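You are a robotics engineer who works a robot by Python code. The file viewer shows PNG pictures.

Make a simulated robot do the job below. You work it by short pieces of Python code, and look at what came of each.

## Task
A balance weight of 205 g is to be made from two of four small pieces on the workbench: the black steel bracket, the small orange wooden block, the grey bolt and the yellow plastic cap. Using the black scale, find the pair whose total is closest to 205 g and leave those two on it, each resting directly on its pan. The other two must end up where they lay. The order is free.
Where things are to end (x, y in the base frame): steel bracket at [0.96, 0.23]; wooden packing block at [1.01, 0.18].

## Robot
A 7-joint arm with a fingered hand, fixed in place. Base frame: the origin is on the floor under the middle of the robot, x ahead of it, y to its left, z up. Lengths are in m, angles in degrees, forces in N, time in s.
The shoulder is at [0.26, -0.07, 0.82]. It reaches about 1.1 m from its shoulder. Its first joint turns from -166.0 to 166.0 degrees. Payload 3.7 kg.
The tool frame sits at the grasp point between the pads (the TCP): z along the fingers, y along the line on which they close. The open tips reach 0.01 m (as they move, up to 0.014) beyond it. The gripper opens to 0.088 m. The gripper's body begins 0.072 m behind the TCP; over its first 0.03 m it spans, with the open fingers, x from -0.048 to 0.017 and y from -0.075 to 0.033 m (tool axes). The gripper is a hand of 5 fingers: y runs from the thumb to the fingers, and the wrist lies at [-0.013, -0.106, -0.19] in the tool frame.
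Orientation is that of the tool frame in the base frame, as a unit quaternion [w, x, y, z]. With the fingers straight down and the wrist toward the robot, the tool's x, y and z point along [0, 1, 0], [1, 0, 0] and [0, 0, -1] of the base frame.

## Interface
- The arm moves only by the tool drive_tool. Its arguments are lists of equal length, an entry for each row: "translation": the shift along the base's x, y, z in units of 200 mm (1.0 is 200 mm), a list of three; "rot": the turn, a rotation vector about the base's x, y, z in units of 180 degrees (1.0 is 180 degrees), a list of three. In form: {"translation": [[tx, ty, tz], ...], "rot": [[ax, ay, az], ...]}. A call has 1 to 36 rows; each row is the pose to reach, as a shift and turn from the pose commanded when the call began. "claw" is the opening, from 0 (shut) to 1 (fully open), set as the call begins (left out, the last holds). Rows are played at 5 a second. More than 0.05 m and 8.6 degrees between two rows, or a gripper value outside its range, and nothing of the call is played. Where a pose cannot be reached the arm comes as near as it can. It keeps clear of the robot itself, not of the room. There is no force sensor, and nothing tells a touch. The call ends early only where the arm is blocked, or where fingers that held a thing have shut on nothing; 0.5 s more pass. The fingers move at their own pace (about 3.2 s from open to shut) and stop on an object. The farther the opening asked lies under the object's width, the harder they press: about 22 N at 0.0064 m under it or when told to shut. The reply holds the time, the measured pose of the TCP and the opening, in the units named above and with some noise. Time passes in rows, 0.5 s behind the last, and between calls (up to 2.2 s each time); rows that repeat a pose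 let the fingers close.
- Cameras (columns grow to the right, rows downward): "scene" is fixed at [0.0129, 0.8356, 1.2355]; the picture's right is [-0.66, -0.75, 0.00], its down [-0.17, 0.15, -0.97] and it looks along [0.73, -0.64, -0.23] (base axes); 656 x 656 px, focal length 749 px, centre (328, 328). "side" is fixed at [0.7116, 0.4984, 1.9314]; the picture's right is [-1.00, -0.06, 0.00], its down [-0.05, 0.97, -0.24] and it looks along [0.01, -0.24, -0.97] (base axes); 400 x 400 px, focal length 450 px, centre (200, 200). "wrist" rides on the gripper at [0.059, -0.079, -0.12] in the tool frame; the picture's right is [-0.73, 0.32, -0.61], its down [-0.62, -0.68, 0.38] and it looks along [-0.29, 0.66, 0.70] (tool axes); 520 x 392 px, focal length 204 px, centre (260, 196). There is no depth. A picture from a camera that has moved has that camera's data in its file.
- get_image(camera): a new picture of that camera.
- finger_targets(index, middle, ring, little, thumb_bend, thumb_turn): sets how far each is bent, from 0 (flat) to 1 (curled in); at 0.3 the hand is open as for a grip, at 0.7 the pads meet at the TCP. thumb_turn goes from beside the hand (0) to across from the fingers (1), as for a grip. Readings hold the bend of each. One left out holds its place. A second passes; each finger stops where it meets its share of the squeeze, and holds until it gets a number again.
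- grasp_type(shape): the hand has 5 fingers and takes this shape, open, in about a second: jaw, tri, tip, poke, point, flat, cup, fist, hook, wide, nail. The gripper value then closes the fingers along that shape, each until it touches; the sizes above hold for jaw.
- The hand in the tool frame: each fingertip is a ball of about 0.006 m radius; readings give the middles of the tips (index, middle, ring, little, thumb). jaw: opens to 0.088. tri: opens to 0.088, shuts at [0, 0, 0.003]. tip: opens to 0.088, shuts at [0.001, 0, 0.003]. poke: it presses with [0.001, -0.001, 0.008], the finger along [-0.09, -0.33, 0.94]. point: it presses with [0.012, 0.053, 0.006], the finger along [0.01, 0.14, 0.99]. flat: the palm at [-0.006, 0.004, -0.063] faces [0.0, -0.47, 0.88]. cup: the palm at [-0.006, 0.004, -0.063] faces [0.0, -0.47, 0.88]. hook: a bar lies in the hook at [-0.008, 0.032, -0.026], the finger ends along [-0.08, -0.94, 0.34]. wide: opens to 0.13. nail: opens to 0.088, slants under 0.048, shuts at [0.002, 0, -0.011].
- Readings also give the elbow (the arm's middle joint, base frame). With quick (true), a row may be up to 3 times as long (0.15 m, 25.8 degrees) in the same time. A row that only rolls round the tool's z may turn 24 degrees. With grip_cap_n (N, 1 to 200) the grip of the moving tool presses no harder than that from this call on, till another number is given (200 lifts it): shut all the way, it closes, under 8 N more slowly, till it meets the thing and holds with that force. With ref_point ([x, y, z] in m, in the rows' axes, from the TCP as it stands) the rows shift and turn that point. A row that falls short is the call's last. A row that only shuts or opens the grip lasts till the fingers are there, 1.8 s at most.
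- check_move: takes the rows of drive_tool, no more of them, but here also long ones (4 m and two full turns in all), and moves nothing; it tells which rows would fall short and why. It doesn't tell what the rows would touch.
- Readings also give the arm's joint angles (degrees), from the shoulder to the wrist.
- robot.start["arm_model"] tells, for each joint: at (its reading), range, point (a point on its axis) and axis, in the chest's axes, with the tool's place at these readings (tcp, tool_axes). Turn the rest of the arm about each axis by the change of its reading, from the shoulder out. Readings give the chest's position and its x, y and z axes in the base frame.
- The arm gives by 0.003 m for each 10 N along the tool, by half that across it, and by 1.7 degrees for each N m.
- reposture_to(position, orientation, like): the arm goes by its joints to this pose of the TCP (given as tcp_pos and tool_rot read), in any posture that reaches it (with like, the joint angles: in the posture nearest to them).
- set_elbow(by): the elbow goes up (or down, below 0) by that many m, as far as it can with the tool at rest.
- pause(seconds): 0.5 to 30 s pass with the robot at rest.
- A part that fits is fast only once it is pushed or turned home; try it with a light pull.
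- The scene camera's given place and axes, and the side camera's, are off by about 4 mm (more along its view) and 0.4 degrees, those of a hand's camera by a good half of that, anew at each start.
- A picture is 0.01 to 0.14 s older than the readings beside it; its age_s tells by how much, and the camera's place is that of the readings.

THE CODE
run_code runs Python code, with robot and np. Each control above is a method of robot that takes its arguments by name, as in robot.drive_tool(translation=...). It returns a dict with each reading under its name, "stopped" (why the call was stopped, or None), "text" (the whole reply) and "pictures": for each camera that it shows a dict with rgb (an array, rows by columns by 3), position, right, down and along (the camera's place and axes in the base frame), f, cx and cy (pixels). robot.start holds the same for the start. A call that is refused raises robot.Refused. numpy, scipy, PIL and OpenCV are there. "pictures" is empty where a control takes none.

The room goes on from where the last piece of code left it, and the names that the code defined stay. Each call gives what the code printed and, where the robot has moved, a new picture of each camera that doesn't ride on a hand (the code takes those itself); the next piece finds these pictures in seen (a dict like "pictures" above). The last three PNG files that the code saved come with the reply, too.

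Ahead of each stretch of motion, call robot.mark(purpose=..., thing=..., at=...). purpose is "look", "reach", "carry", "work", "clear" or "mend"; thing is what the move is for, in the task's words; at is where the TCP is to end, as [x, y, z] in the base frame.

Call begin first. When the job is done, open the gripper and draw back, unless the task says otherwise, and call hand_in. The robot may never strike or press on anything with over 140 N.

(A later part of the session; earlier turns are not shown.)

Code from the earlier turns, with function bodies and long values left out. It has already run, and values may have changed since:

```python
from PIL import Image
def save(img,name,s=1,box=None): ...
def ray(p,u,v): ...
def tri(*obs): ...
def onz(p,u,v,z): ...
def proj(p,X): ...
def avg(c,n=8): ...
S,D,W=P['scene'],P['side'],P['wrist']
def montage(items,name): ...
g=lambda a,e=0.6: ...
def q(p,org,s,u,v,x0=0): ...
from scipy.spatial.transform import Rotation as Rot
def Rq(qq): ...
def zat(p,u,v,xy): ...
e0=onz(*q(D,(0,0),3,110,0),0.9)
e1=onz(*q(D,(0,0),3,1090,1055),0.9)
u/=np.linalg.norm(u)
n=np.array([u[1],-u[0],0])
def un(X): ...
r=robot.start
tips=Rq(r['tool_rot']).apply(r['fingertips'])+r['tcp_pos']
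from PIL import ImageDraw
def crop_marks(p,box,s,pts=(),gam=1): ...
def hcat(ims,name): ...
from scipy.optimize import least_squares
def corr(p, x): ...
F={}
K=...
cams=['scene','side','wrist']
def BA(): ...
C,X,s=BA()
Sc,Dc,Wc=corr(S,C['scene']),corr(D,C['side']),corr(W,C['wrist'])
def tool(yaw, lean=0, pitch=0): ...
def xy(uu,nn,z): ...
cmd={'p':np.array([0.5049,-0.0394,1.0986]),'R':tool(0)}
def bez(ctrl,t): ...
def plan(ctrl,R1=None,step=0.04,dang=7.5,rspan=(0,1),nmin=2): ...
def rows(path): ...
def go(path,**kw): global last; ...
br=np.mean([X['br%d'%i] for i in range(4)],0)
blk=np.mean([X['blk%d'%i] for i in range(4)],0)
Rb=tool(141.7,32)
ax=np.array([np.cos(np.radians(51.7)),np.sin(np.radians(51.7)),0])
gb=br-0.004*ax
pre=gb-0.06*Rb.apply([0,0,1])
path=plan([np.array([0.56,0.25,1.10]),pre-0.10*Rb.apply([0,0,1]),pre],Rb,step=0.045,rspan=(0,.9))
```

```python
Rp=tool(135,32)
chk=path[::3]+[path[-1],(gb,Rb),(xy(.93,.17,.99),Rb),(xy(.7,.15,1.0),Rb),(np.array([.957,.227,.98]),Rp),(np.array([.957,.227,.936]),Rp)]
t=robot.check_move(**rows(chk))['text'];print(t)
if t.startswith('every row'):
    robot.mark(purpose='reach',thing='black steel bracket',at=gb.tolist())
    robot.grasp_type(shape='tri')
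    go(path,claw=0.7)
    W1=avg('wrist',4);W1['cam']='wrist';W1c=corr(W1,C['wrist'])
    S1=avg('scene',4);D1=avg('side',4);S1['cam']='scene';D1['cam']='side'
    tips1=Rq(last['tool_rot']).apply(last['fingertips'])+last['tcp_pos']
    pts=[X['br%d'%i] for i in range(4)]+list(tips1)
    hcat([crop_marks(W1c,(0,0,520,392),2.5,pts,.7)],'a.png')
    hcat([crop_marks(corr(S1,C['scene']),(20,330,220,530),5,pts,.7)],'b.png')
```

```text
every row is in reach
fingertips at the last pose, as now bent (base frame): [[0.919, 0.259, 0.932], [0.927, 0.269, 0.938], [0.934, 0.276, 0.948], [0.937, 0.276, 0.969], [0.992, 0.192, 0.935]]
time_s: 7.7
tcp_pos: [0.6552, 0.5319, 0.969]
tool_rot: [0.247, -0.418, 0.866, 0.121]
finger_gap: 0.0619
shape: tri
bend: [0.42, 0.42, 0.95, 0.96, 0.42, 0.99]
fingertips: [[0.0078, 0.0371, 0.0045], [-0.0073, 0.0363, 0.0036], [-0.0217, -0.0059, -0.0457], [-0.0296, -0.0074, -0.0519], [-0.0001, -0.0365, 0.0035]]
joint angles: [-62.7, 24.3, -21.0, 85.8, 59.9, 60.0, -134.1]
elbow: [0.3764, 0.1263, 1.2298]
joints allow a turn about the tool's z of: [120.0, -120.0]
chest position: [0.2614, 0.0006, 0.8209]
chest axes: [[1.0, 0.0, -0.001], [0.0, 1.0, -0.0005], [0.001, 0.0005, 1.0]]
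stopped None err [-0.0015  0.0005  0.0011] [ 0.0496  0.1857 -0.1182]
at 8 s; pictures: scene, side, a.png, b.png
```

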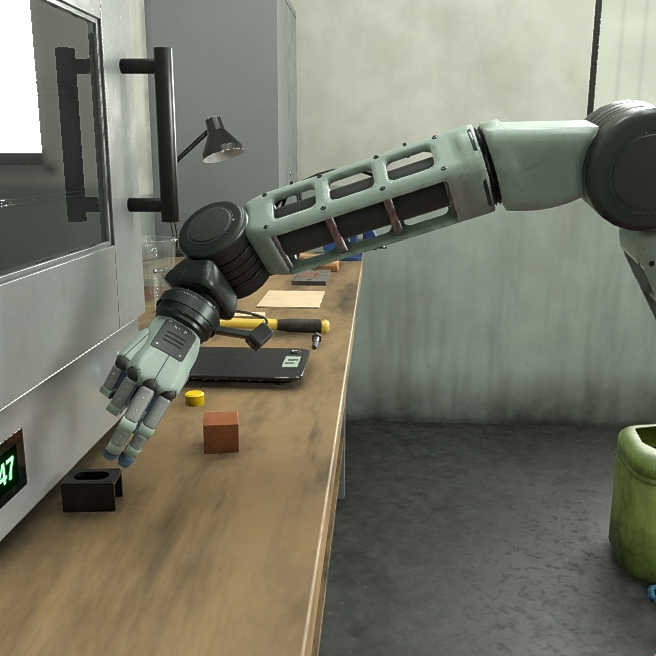

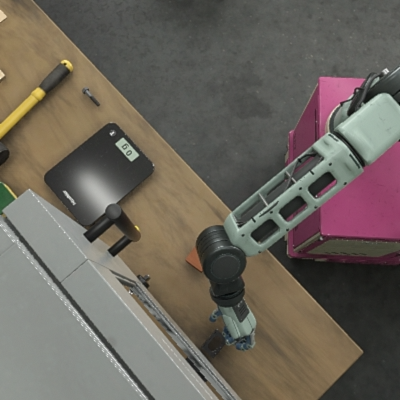

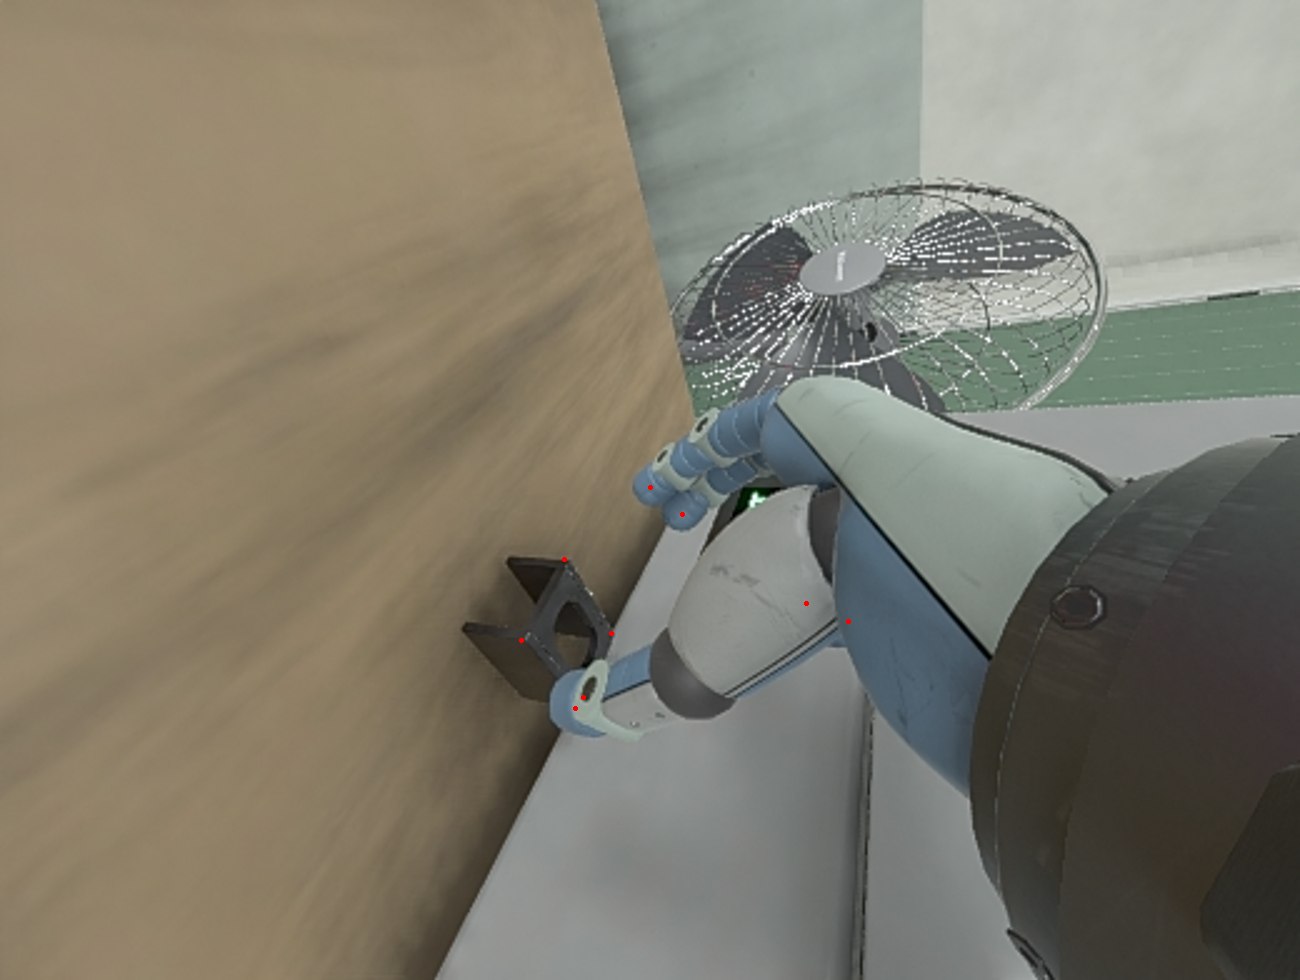

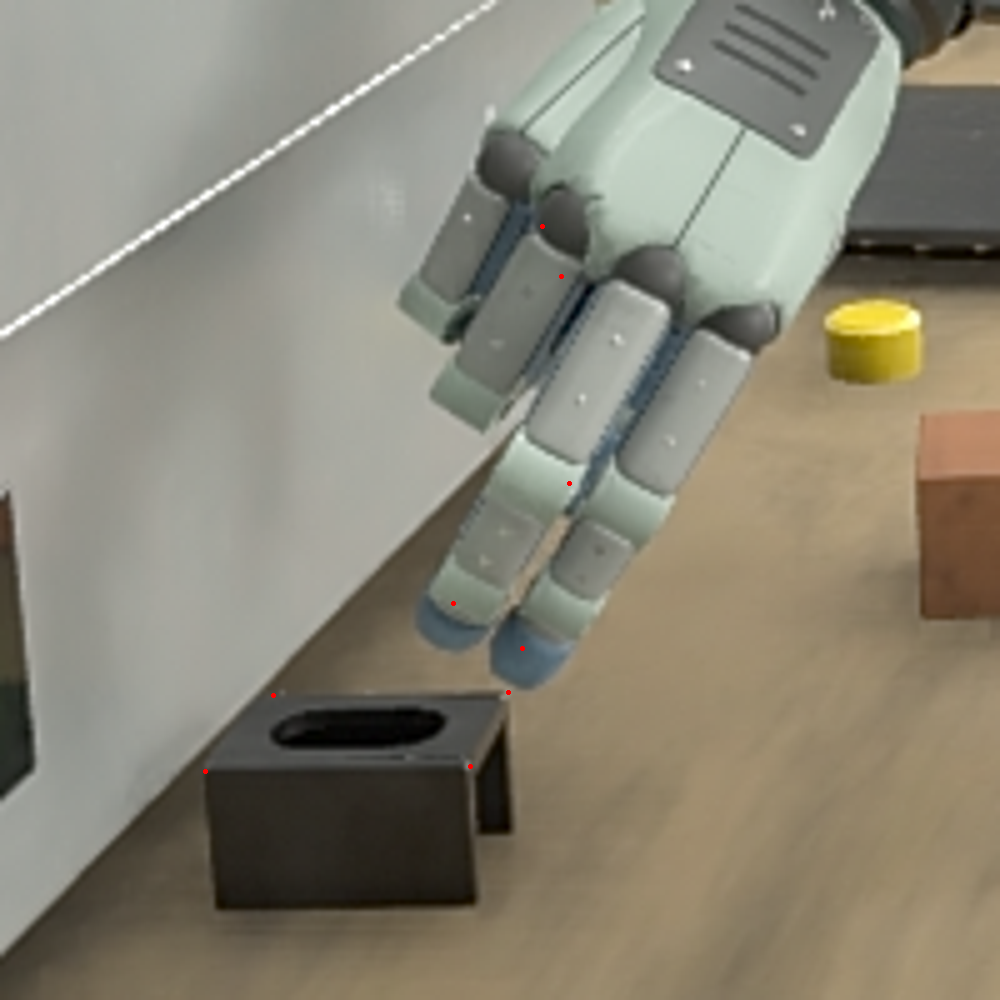

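```python
gb=br-0.003*ax;gb[2]=0.918
robot.mark(purpose='reach',thing='black steel bracket',at=gb.tolist())
go(plan([gb],step=0.016))
if last['stopped'] is None:
    go([(cmd['p'],cmd['R'])],claw=0.0)
def snap(pts=(),sbox=(20,330,220,530),ss=5):
    global Wn,Sn,Dn
    Wn=corr(avg('wrist',3),C['wrist']);Sn=corr(avg('scene',3),C['scene']);Dn=corr(avg('side',3),C['side'])
    t=Rq(last['tool_rot']).apply(last['fingertips'])+last['tcp_pos']
    pp=list(pts)+[t[0],t[1],t[4]]
    hcat([crop_marks(Wn,(0,0,520,392),2.5,pp,.7)],'a.png')
    hcat([crop_marks(Sn,sbox,ss,pp,.7)],'b.png')
snap([X['br%d'%i] for i in range(4)])
```

```text
time_s: 9.2
tcp_pos: [0.6752, 0.5565, 0.9171]
tool_rot: [0.247, -0.418, 0.866, 0.121]
finger_gap: 0.0619
shape: tri
bend: [0.42, 0.42, 0.95, 0.96, 0.42, 0.99]
fingertips: [[0.0062, 0.0363, 0.0029], [-0.0073, 0.0363, 0.0036], [-0.0217, -0.0059, -0.0457], [-0.0296, -0.0074, -0.0519], [-0.0001, -0.0365, 0.0035]]
joint angles: [-61.5, 30.2, -20.2, 83.8, 63.4, 58.5, -137.9]
elbow: [0.3992, 0.1608, 1.2012]
joints allow a turn about the tool's z of: [120.0, -120.0]
chest position: [0.2615, 0.0006, 0.8209]
chest axes: [[1.0, -0.0001, -0.0011], [0.0001, 1.0, -0.0007], [0.0011, 0.0007, 1.0]]
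stopped None err [-0.0018 -0.0007 -0.0009] [ 0.0496  0.1857 -0.1182]
time_s: 11.9
tcp_pos: [0.6753, 0.5564, 0.9172]
tool_rot: [0.247, -0.418, 0.866, 0.121]
finger_gap: 0.0001
shape: tri
bend: [0.71, 0.71, 0.95, 0.96, 0.7, 1.0]
fingertips: [[0.0076, 0.0023, 0.0033], [-0.0073, 0.0014, 0.0028], [-0.0206, -0.0059, -0.0466], [-0.0296, -0.0074, -0.0519], [-0.0005, -0.0052, 0.0018]]
joint angles: [-61.5, 30.2, -20.2, 83.8, 63.4, 58.5, -138.0]
elbow: [0.4027, 0.159, 1.2042]
joints allow a turn about the tool's z of: [120.0, -120.0]
chest position: [0.2615, 0.0006, 0.8209]
chest axes: [[1.0, 0.0, -0.0011], [0.0, 1.0, -0.0007], [0.0011, 0.0007, 1.0]]
stopped None err [-0.0017 -0.0008 -0.0008] [ 0.0496  0.1857 -0.1182]
at 12 s; pictures: scene, side, a.png, b.png
```

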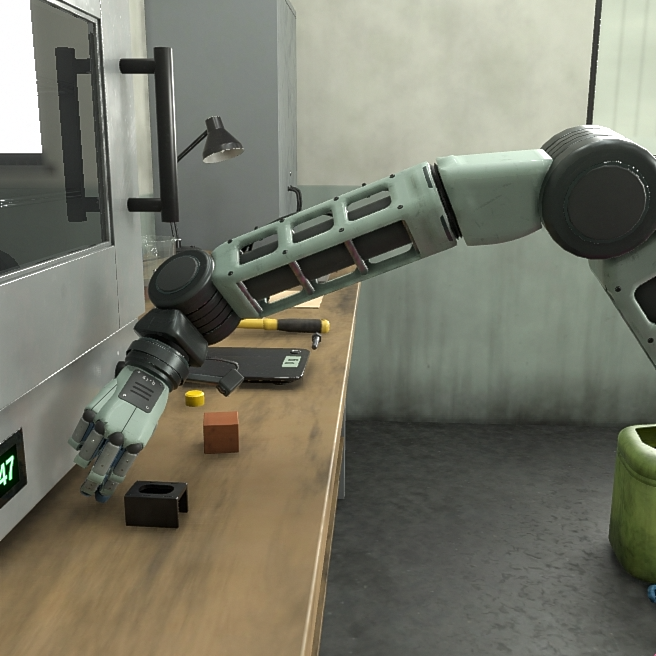

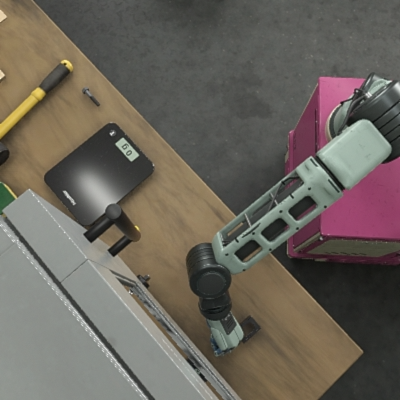

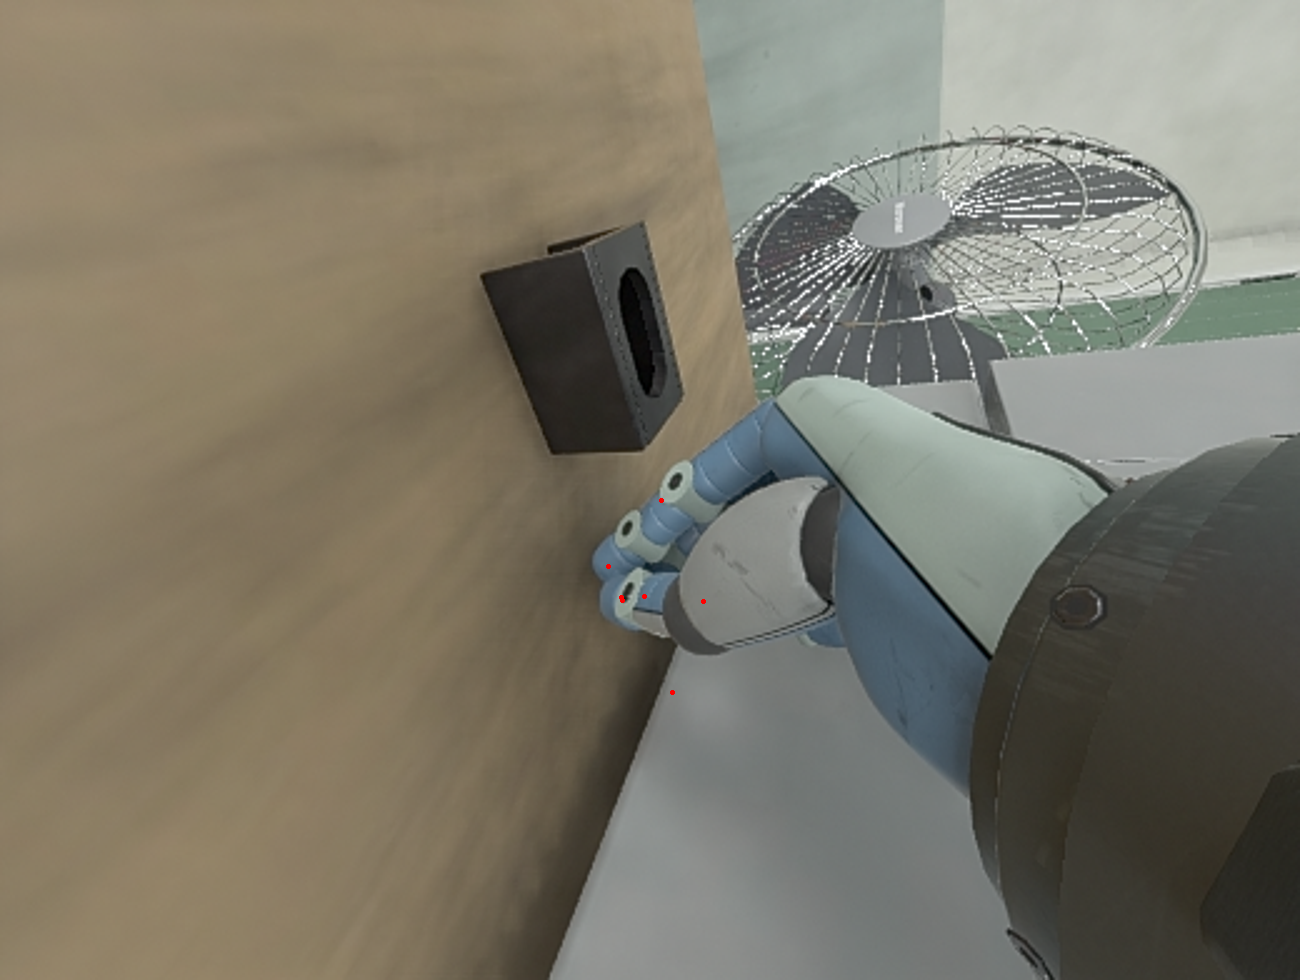

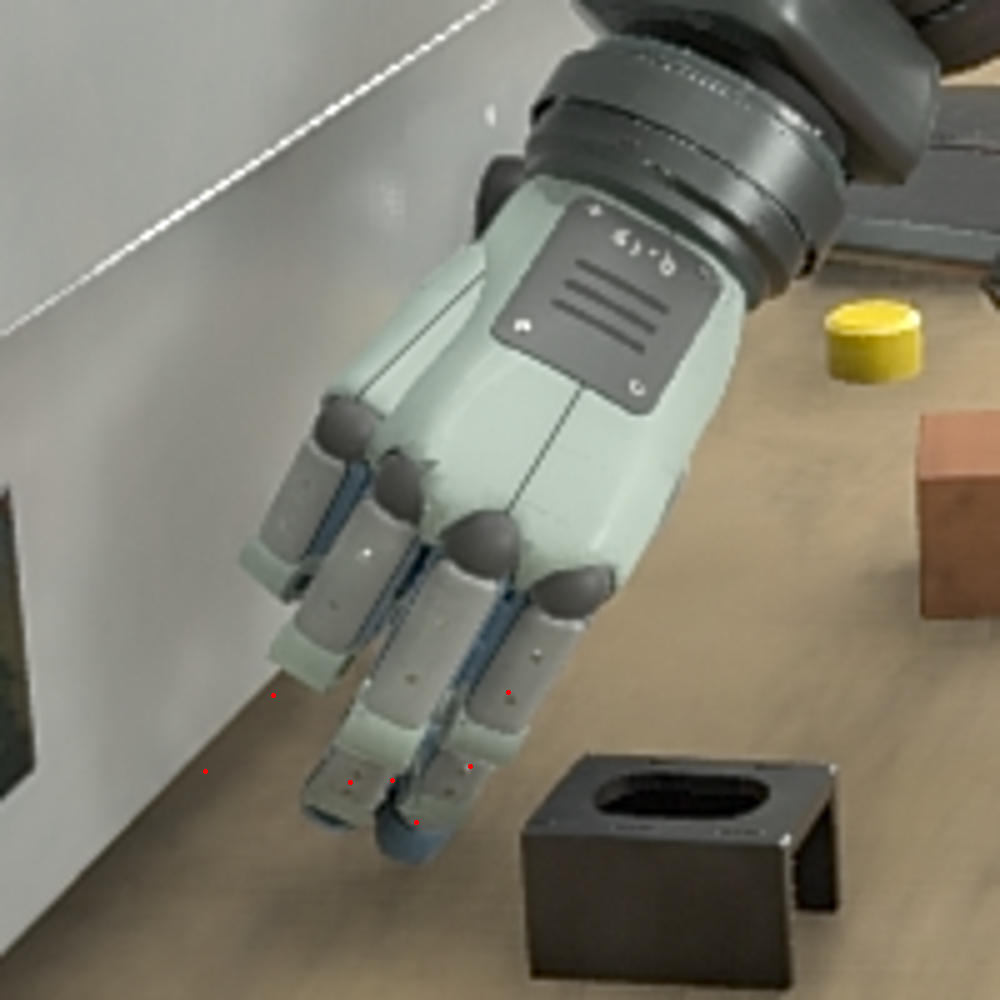

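```python
wc=[(683,398),(643,221),(584,247),(644,451)]
sc=[(523,835),(787,845),(836,765),(587,753)]
B2=[]
for a,b in zip(wc,sc):
    t=tri((Wn,a[0]/2.5,a[1]/2.5),q(Sn,(20,330),5,*b));B2.append(t[0]);print(t,un(t[0]),onz(Wn,a[0]/2.5,a[1]/2.5,0.9285))
B2=np.array(B2)
for a in [(481,274),(551,453)]:print(onz(Wn,a[0]/2.5,a[1]/2.5,0.9))
br2=B2.mean(0);l=(B2[0]-B2[1]+B2[3]-B2[2])/2;w=(B2[0]-B2[3]+B2[1]-B2[2])/2
print(br2,un(br2),np.linalg.norm(l),np.degrees(np.arctan2(l[1],l[0])),np.linalg.norm(w),np.degrees(np.arctan2(w[1],w[0])))
hcat([crop_marks(Wn,(170,70,320,270),6,[],.6)],'a.png')
hcat([crop_marks(W1c,(170,190,290,310),8,[],.6)],'b.png')
hcat([crop_marks(Dn,(170,240,290,380),7,B2,.6)],'c.png')
```

```text
(array([0.6174, 0.5576, 0.9291]), [0.0012, 0.0012]) [0.9943 0.1838 0.9291] [0.6169 0.5614 0.9285]
(array([0.5807, 0.5241, 0.9295]), [0.0011, 0.0011]) [0.9964 0.1341 0.9295] [0.5793 0.5273 0.9285]
(array([0.6035, 0.4998, 0.9297]), [0.0007, 0.0007]) [0.9631 0.1331 0.9297] [0.6023 0.5023 0.9285]
(array([0.6398, 0.5329, 0.9299]), [0.0008, 0.0008]) [0.961  0.1822 0.9299] [0.6393 0.5371 0.9285]
[0.6033 0.5016 0.9   ]
[0.6395 0.5347 0.9   ]
[0.6104 0.5286 0.9295] [0.9787 0.1583 0.9295] 0.0494079953044039 42.375097359518875 0.033335566591855034 132.6899577791977
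at 12 s; pictures: a.png, b.png, c.png
```

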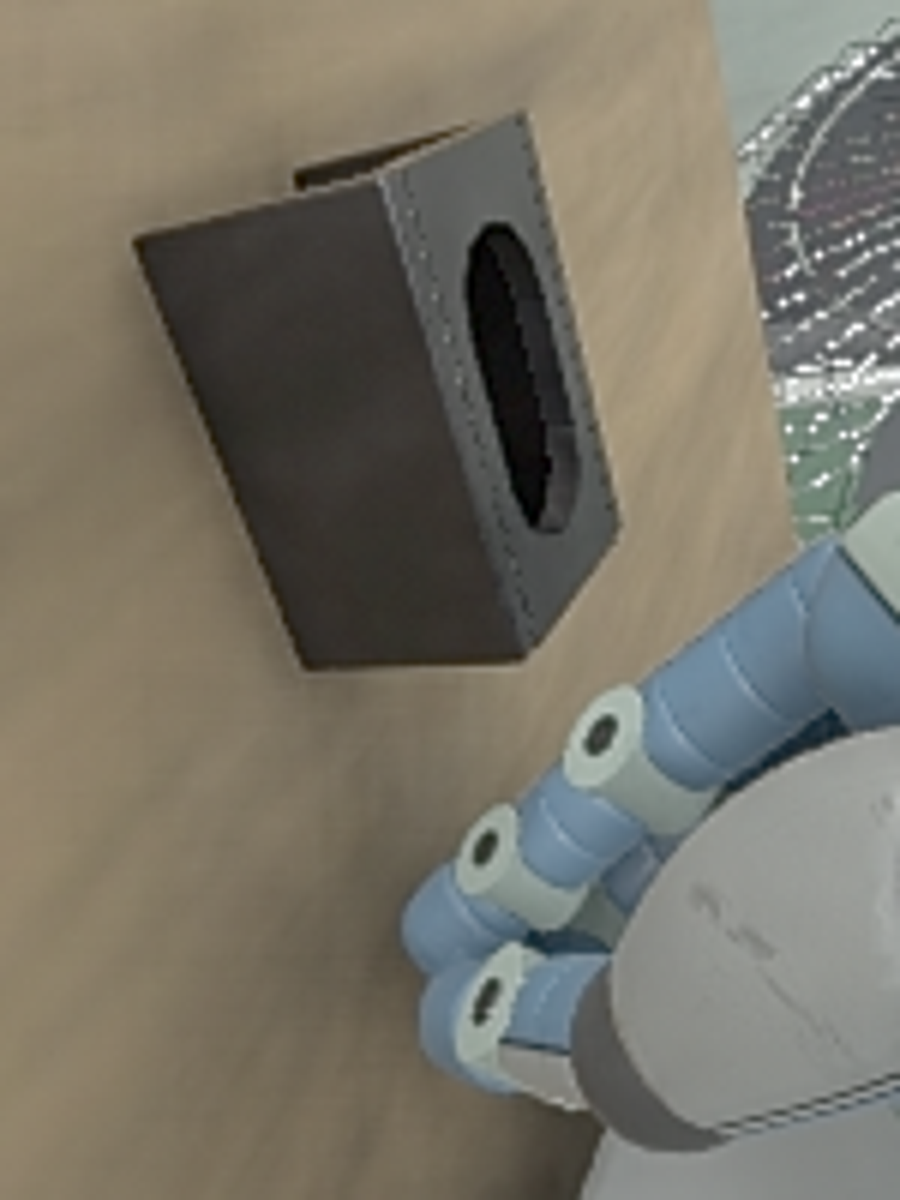

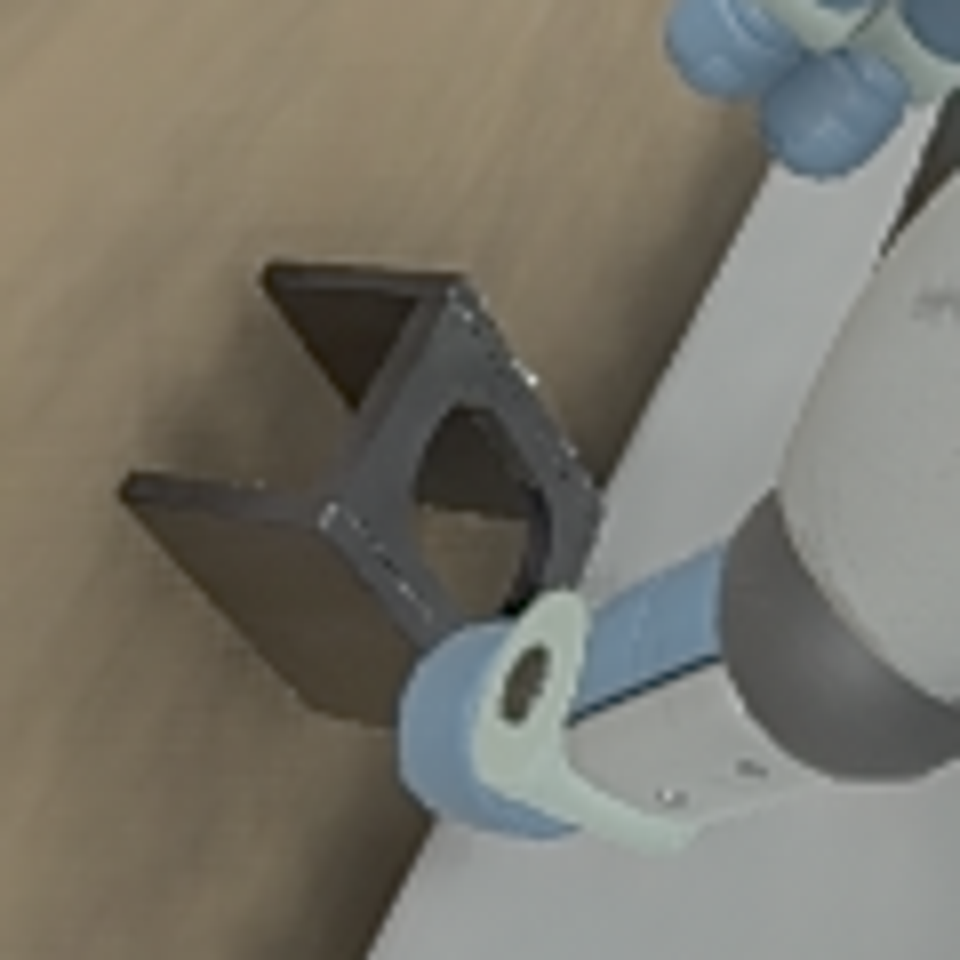

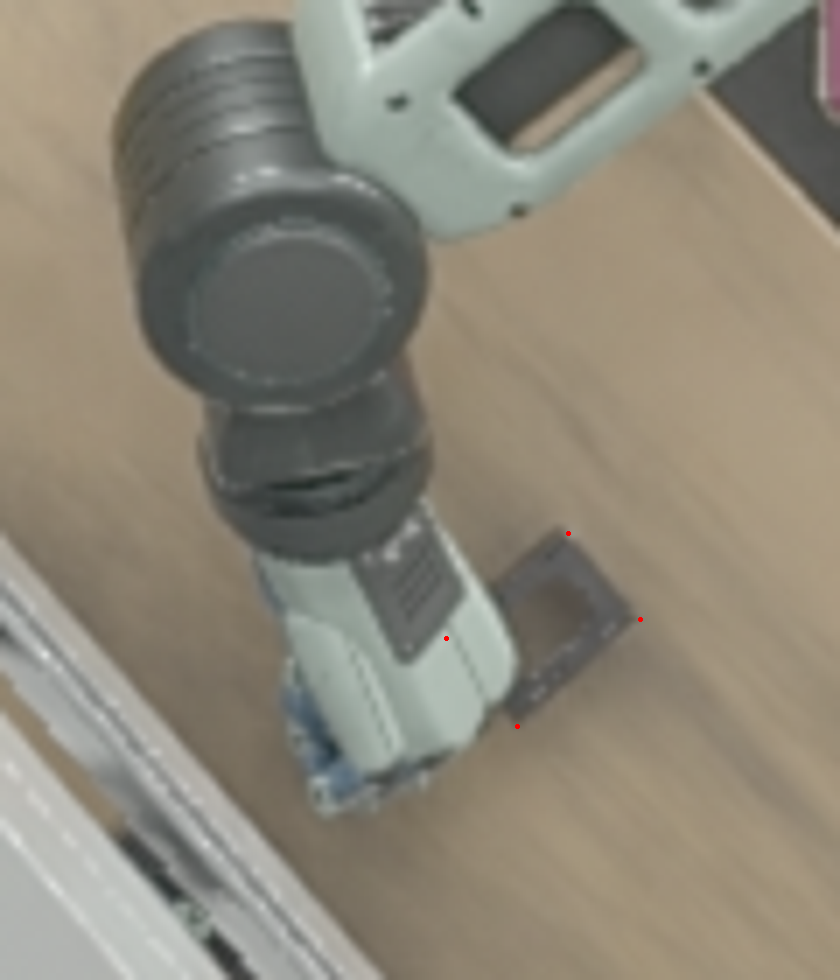

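```python
br2=np.array([0.6100,0.5298,0.9285])
R2=tool(132.5,0)
g2=np.array([0.6100+0.0012,0.5298+0.0004,0.9225])
HP=np.array([[.007,.036,.003],[-.007,.036,.003],[0,-.036,.003],[-.04,.03,-.03],[-.04,.02,-.06],[-.04,-.075,-.09]])
def report(path):
    for p,R in path:
        a=np.array([un(v) for v in p+R.apply(HP)]);w=un(p+R.apply([-.013,-.106,-.19]));c=un(p+R.apply([.059,-.079,-.12]))
        hd=np.linalg.norm(w-[0.71,0.209,np.clip(w[2],1.155,1.356)])
        print(un(p),'maxn %.3f minz %.3f'%(a[:,1].max()+.008,a[:,2].min()-.008),'wrist',w,'to handle %.3f'%hd,'cam',c)
path=plan([cmd['p']-0.065*Rb.apply([0,0,1]),g2+[0,0,0.07],g2+[0,0,0.06],g2],R2,rspan=(0.15,0.72),nmin=16)
report(path)
print(robot.check_move(**rows(path))['text'])
```

```text
[0.9517 0.2235 0.9216] maxn 0.246 minz 0.907 wrist [0.8358 0.1471 1.0896] to handle 0.155 cam [0.8597 0.1201 0.9921]
[0.9516 0.2201 0.9268] maxn 0.242 minz 0.913 wrist [0.8357 0.1437 1.0948] to handle 0.154 cam [0.8596 0.1167 0.9973]
[0.9518 0.2157 0.9332] maxn 0.238 minz 0.919 wrist [0.8358 0.1393 1.1013] to handle 0.154 cam [0.8598 0.1123 1.0037]
[0.9525 0.2103 0.9407] maxn 0.235 minz 0.927 wrist [0.8376 0.1391 1.1117] to handle 0.152 cam [0.8617 0.1087 1.0153]
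[0.9539 0.204  0.9488] maxn 0.232 minz 0.935 wrist [0.8408 0.1427 1.1247] to handle 0.150 cam [0.8653 0.1061 1.0305]
[0.9562 0.1969 0.957 ] maxn 0.229 minz 0.944 wrist [0.8448 0.1466 1.1375] to handle 0.150 cam [0.8699 0.1036 1.0463]
[0.9596 0.189  0.9651] maxn 0.225 minz 0.953 wrist [0.8498 0.1508 1.1494] to handle 0.151 cam [0.8756 0.1012 1.0617]
[0.9642 0.1805 0.9721] maxn 0.221 minz 0.960 wrist [0.8557 0.1548 1.1594] to handle 0.155 cam [0.8824 0.0989 1.0759]
[0.9703 0.1711 0.9762] maxn 0.215 minz 0.965 wrist [0.8628 0.1582 1.1654] to handle 0.161 cam [0.8906 0.0964 1.0866]
[0.9762 0.1635 0.9709] maxn 0.211 minz 0.960 wrist [0.8694 0.1632 1.1609] to handle 0.166 cam [0.8984 0.0959 1.0871]
[0.9783 0.1611 0.9603] maxn 0.210 minz 0.949 wrist [0.8718 0.1697 1.1503] to handle 0.167 cam [0.9018 0.0989 1.0803]
[0.979  0.1603 0.95  ] maxn 0.210 minz 0.939 wrist [0.8725 0.169  1.14  ] to handle 0.168 cam [0.9025 0.0982 1.07  ]
[0.9792 0.1601 0.9408] maxn 0.209 minz 0.930 wrist [0.8727 0.1688 1.1308] to handle 0.169 cam [0.9027 0.0979 1.0608]
[0.9792 0.1601 0.9329] maxn 0.209 minz 0.922 wrist [0.8728 0.1687 1.1229] to handle 0.171 cam [0.9027 0.0979 1.0529]
[0.9793 0.16   0.9267] maxn 0.209 minz 0.916 wrist [0.8728 0.1687 1.1167] to handle 0.172 cam [0.9027 0.0978 1.0467]
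[0.9793 0.16   0.9225] maxn 0.209 minz 0.911 wrist [0.8728 0.1687 1.1125] to handle 0.173 cam [0.9027 0.0978 1.0425]
every row is in reach
fingertips at the last pose, as now bent (base frame): [[0.603, 0.527, 0.919], [0.614, 0.536, 0.919], [0.63, 0.54, 0.969], [0.637, 0.545, 0.974], [0.613, 0.526, 0.92]]
at 12 s; pictures: scene, side
```

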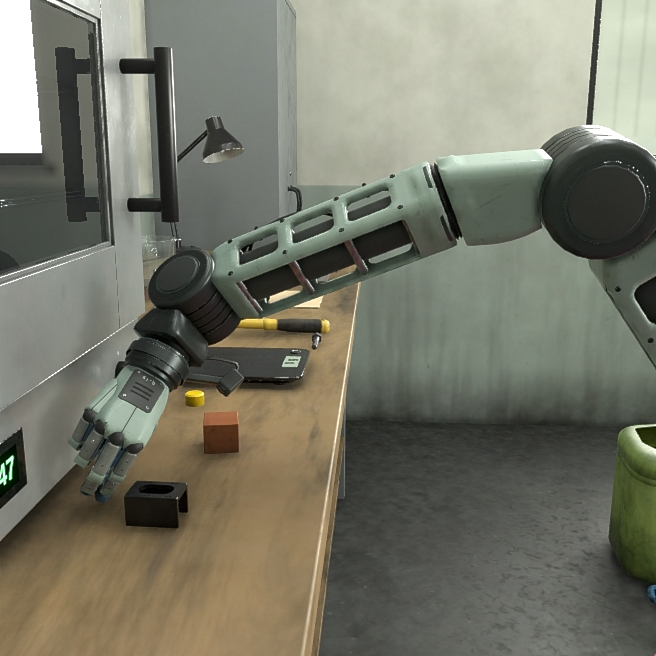

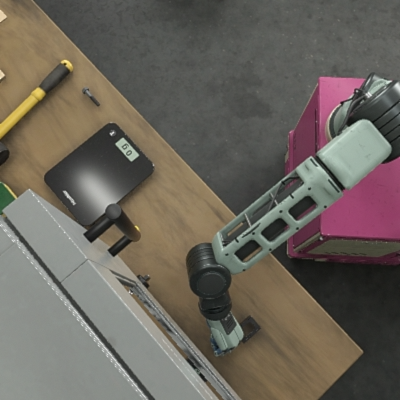

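```python
robot.mark(purpose='mend',thing='black steel bracket',at=g2.tolist())
go(path,claw=0.6)
snap(B2)
```

```text
time_s: 15.5
tcp_pos: [0.6089, 0.531, 0.922]
tool_rot: [0.0, -0.362, 0.932, 0.0]
finger_gap: 0.0527
shape: tri
bend: [0.45, 0.46, 0.95, 0.97, 0.46, 1.0]
fingertips: [[0.0074, 0.0341, 0.0032], [-0.0077, 0.0315, 0.0031], [-0.0206, -0.0059, -0.0466], [-0.0316, -0.0064, -0.0522], [-0.0005, -0.0327, 0.0018]]
joint angles: [-66.0, 32.6, -24.0, 76.7, 51.4, 77.3, -100.9]
elbow: [0.3883, 0.1821, 1.1898]
joints allow a turn about the tool's z of: [100.0, -70.0]
chest position: [0.2614, 0.0007, 0.8209]
chest axes: [[1.0, 0.0, -0.001], [0.0, 1.0, -0.0008], [0.001, 0.0008, 1.0]]
stopped None err [-0.0023  0.0008 -0.0005] [ 0.     -0.     -0.0465]
at 16 s; pictures: scene, side, a.png, b.png
```

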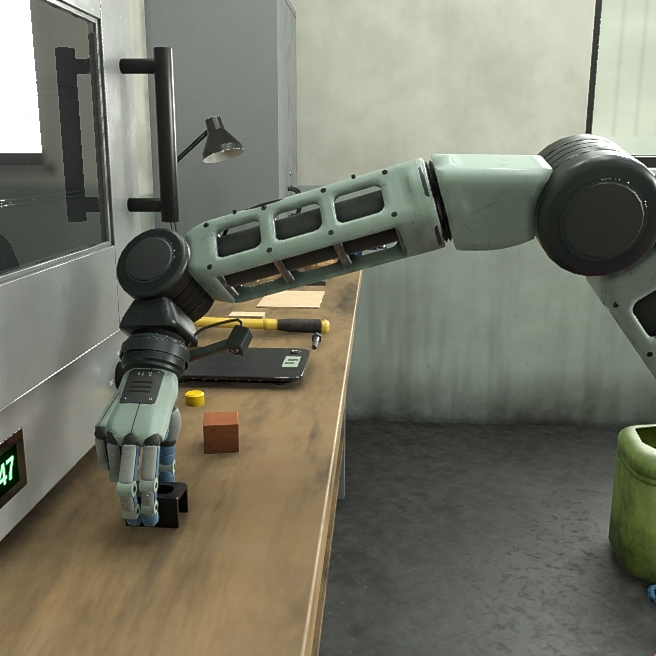

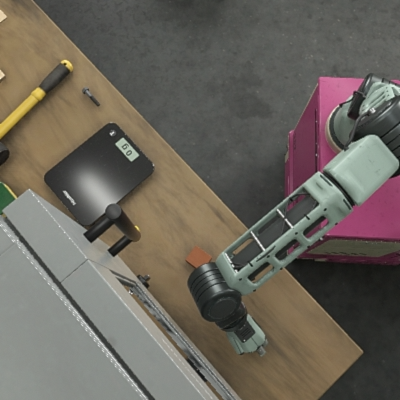

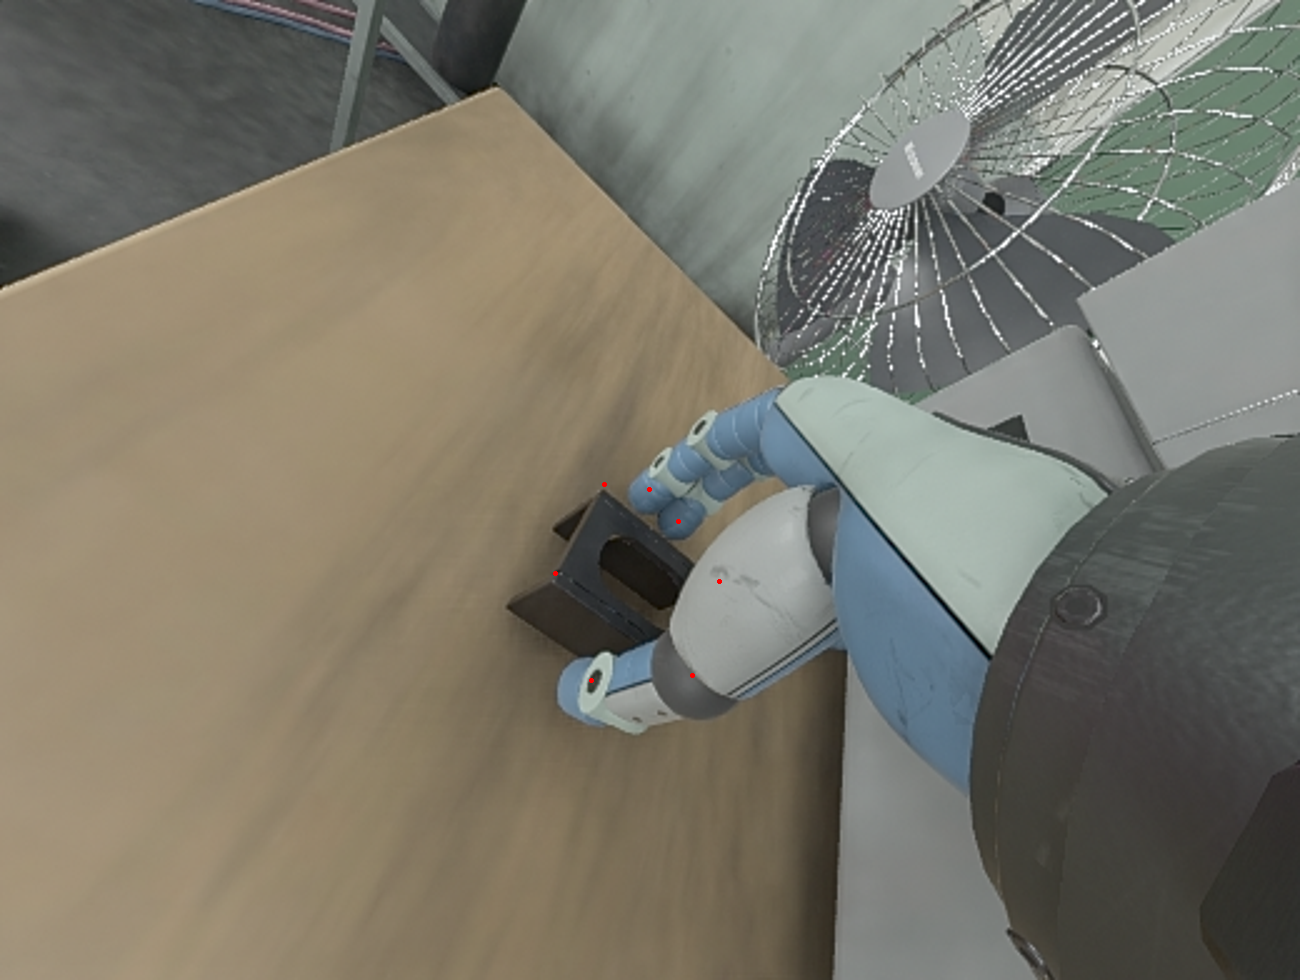

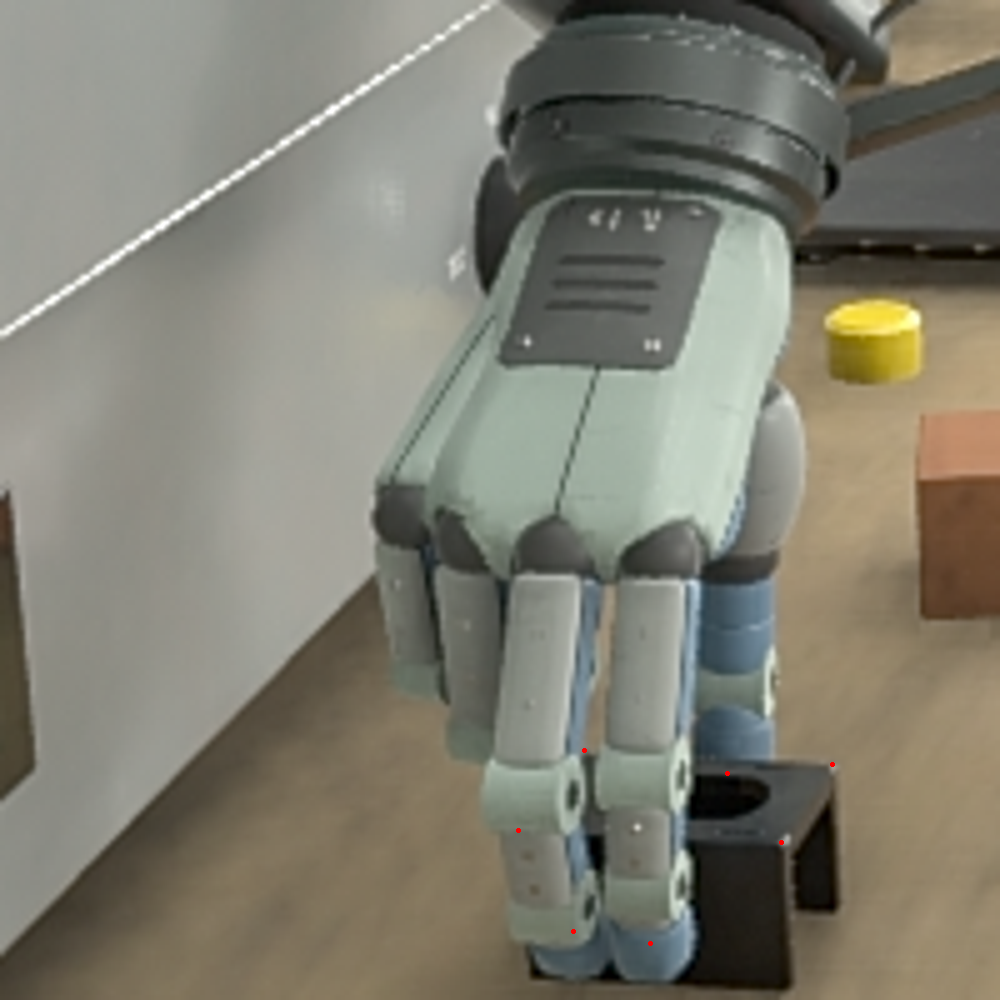

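```python
robot.mark(purpose='reach',thing='black steel bracket',at=g2.tolist())
go([(cmd['p'],cmd['R'])],claw=0.3,grip_cap_n=7)
snap(B2)
```

```text
time_s: 16.6
tcp_pos: [0.6088, 0.531, 0.9221]
tool_rot: [0.0, -0.362, 0.932, 0.0]
finger_gap: 0.0318
shape: tri
bend: [0.55, 0.55, 0.98, 0.99, 0.56, 1.0]
fingertips: [[0.0061, 0.0222, 0.0028], [-0.0065, 0.0217, 0.003], [-0.0205, -0.0057, -0.0496], [-0.0304, -0.0066, -0.0545], [0.0001, -0.021, 0.0018]]
joint angles: [-66.0, 32.6, -24.0, 76.7, 51.4, 77.4, -100.9]
elbow: [0.3883, 0.1821, 1.1898]
joints allow a turn about the tool's z of: [100.0, -70.0]
chest position: [0.2614, 0.0007, 0.8209]
chest axes: [[1.0, 0.0, -0.001], [0.0, 1.0, -0.0008], [0.001, 0.0008, 1.0]]
stopped None err [-0.0024  0.0008 -0.0004] [ 0.     -0.     -0.0465]
at 17 s; pictures: scene, side, a.png, b.png
```

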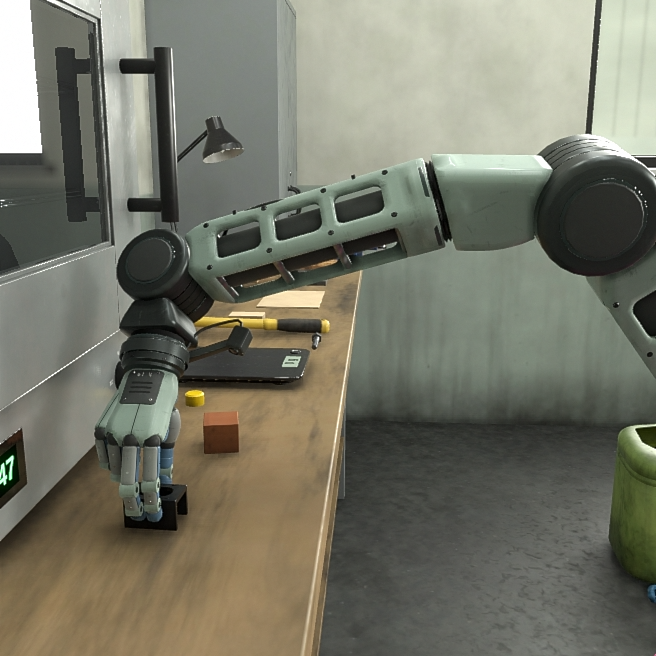

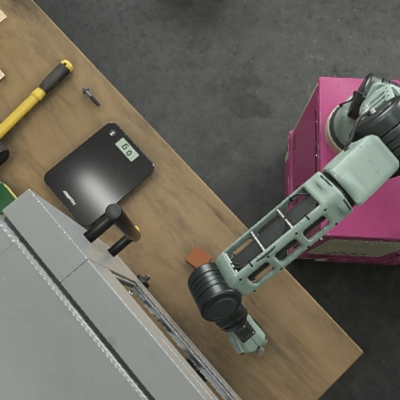

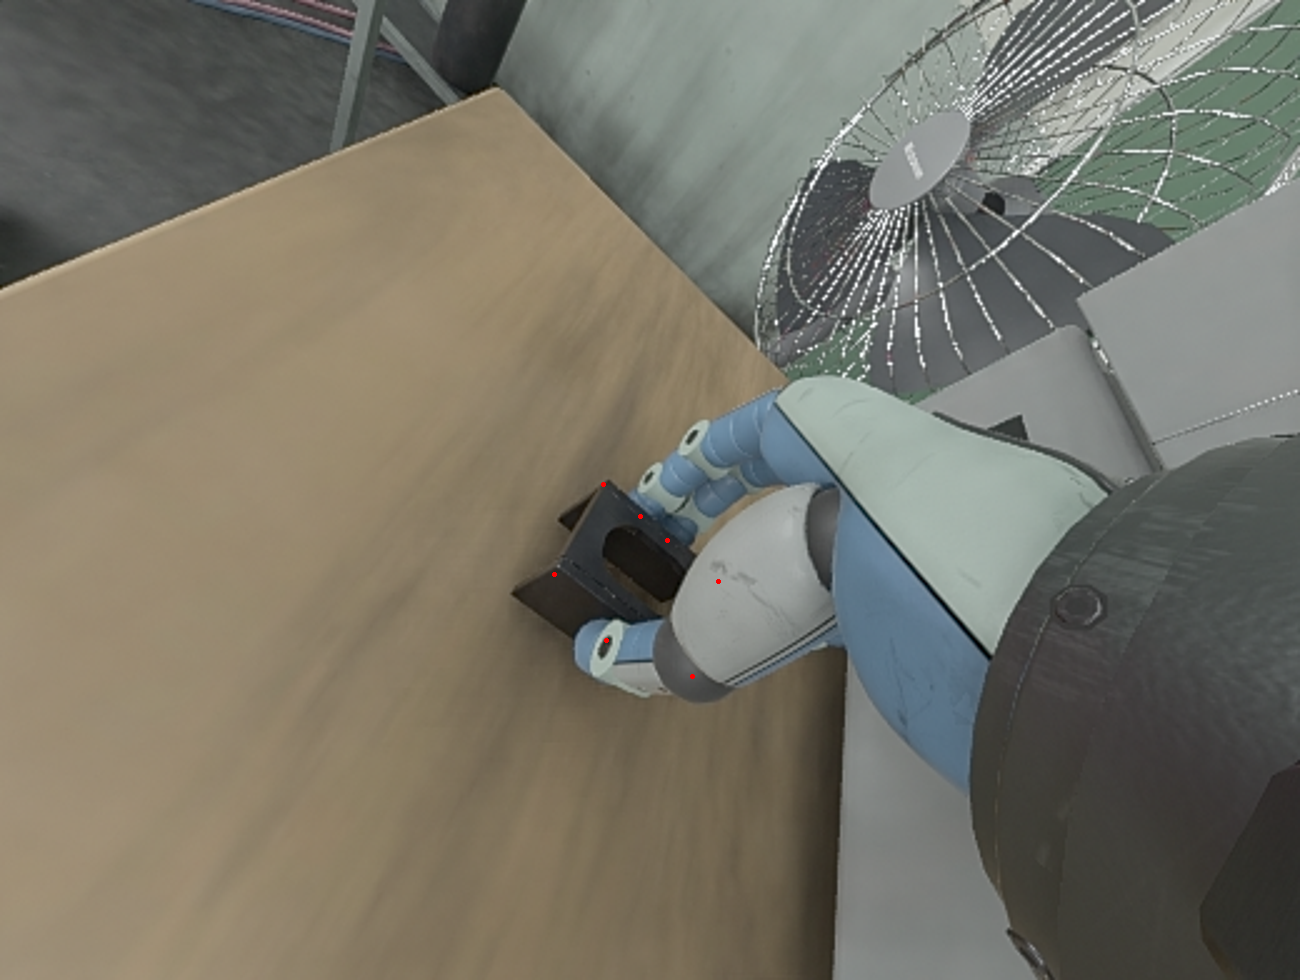

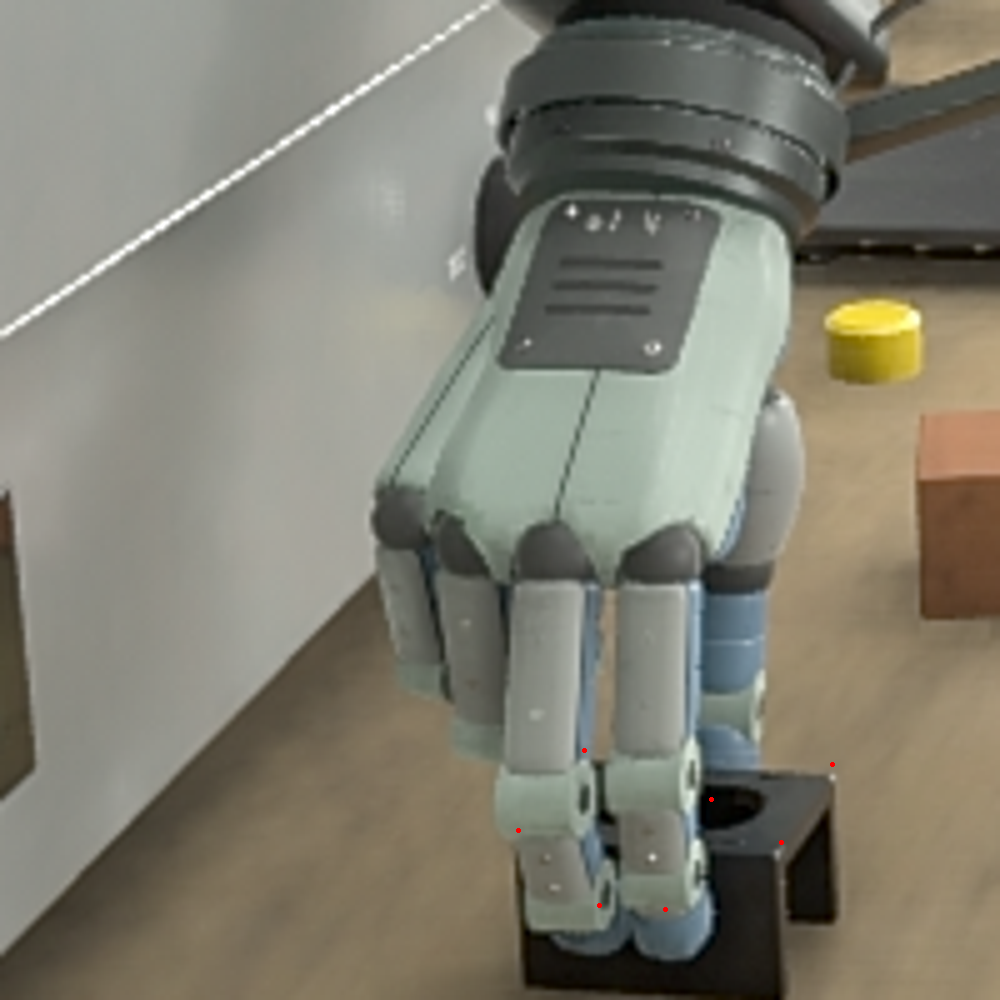

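```python
tb=np.array([0.961,0.229,0.9225+0.019])
robot.mark(purpose='carry',thing='black steel bracket',at=tb.tolist())
go(plan([cmd['p']+[0,0,0.02],cmd['p']+[0,0,0.032]-0.004*u-0.003*n],step=0.011))
snap()
```

```text
time_s: 17.8
tcp_pos: [0.6109, 0.5259, 0.9541]
tool_rot: [0.0, -0.362, 0.932, 0.0]
finger_gap: 0.0316
shape: tri
bend: [0.56, 0.56, 1.0, 1.0, 0.56, 1.0]
fingertips: [[0.0061, 0.0222, 0.0028], [-0.0065, 0.0217, 0.003], [-0.0206, -0.0053, -0.0537], [-0.0308, -0.0055, -0.0591], [-0.0005, -0.0212, 0.0022]]
joint angles: [-65.3, 31.3, -23.7, 74.1, 50.1, 80.0, -98.4]
elbow: [0.3932, 0.1744, 1.1988]
joints allow a turn about the tool's z of: [100.0, -60.0]
chest position: [0.2615, 0.0007, 0.8209]
chest axes: [[1.0, 0.0, -0.0011], [0.0, 1.0, -0.0008], [0.0011, 0.0008, 1.0]]
stopped None err [-0.001   0.0007 -0.0004] [ 0.     -0.     -0.0465]
at 18 s; pictures: scene, side, a.png, b.png
```

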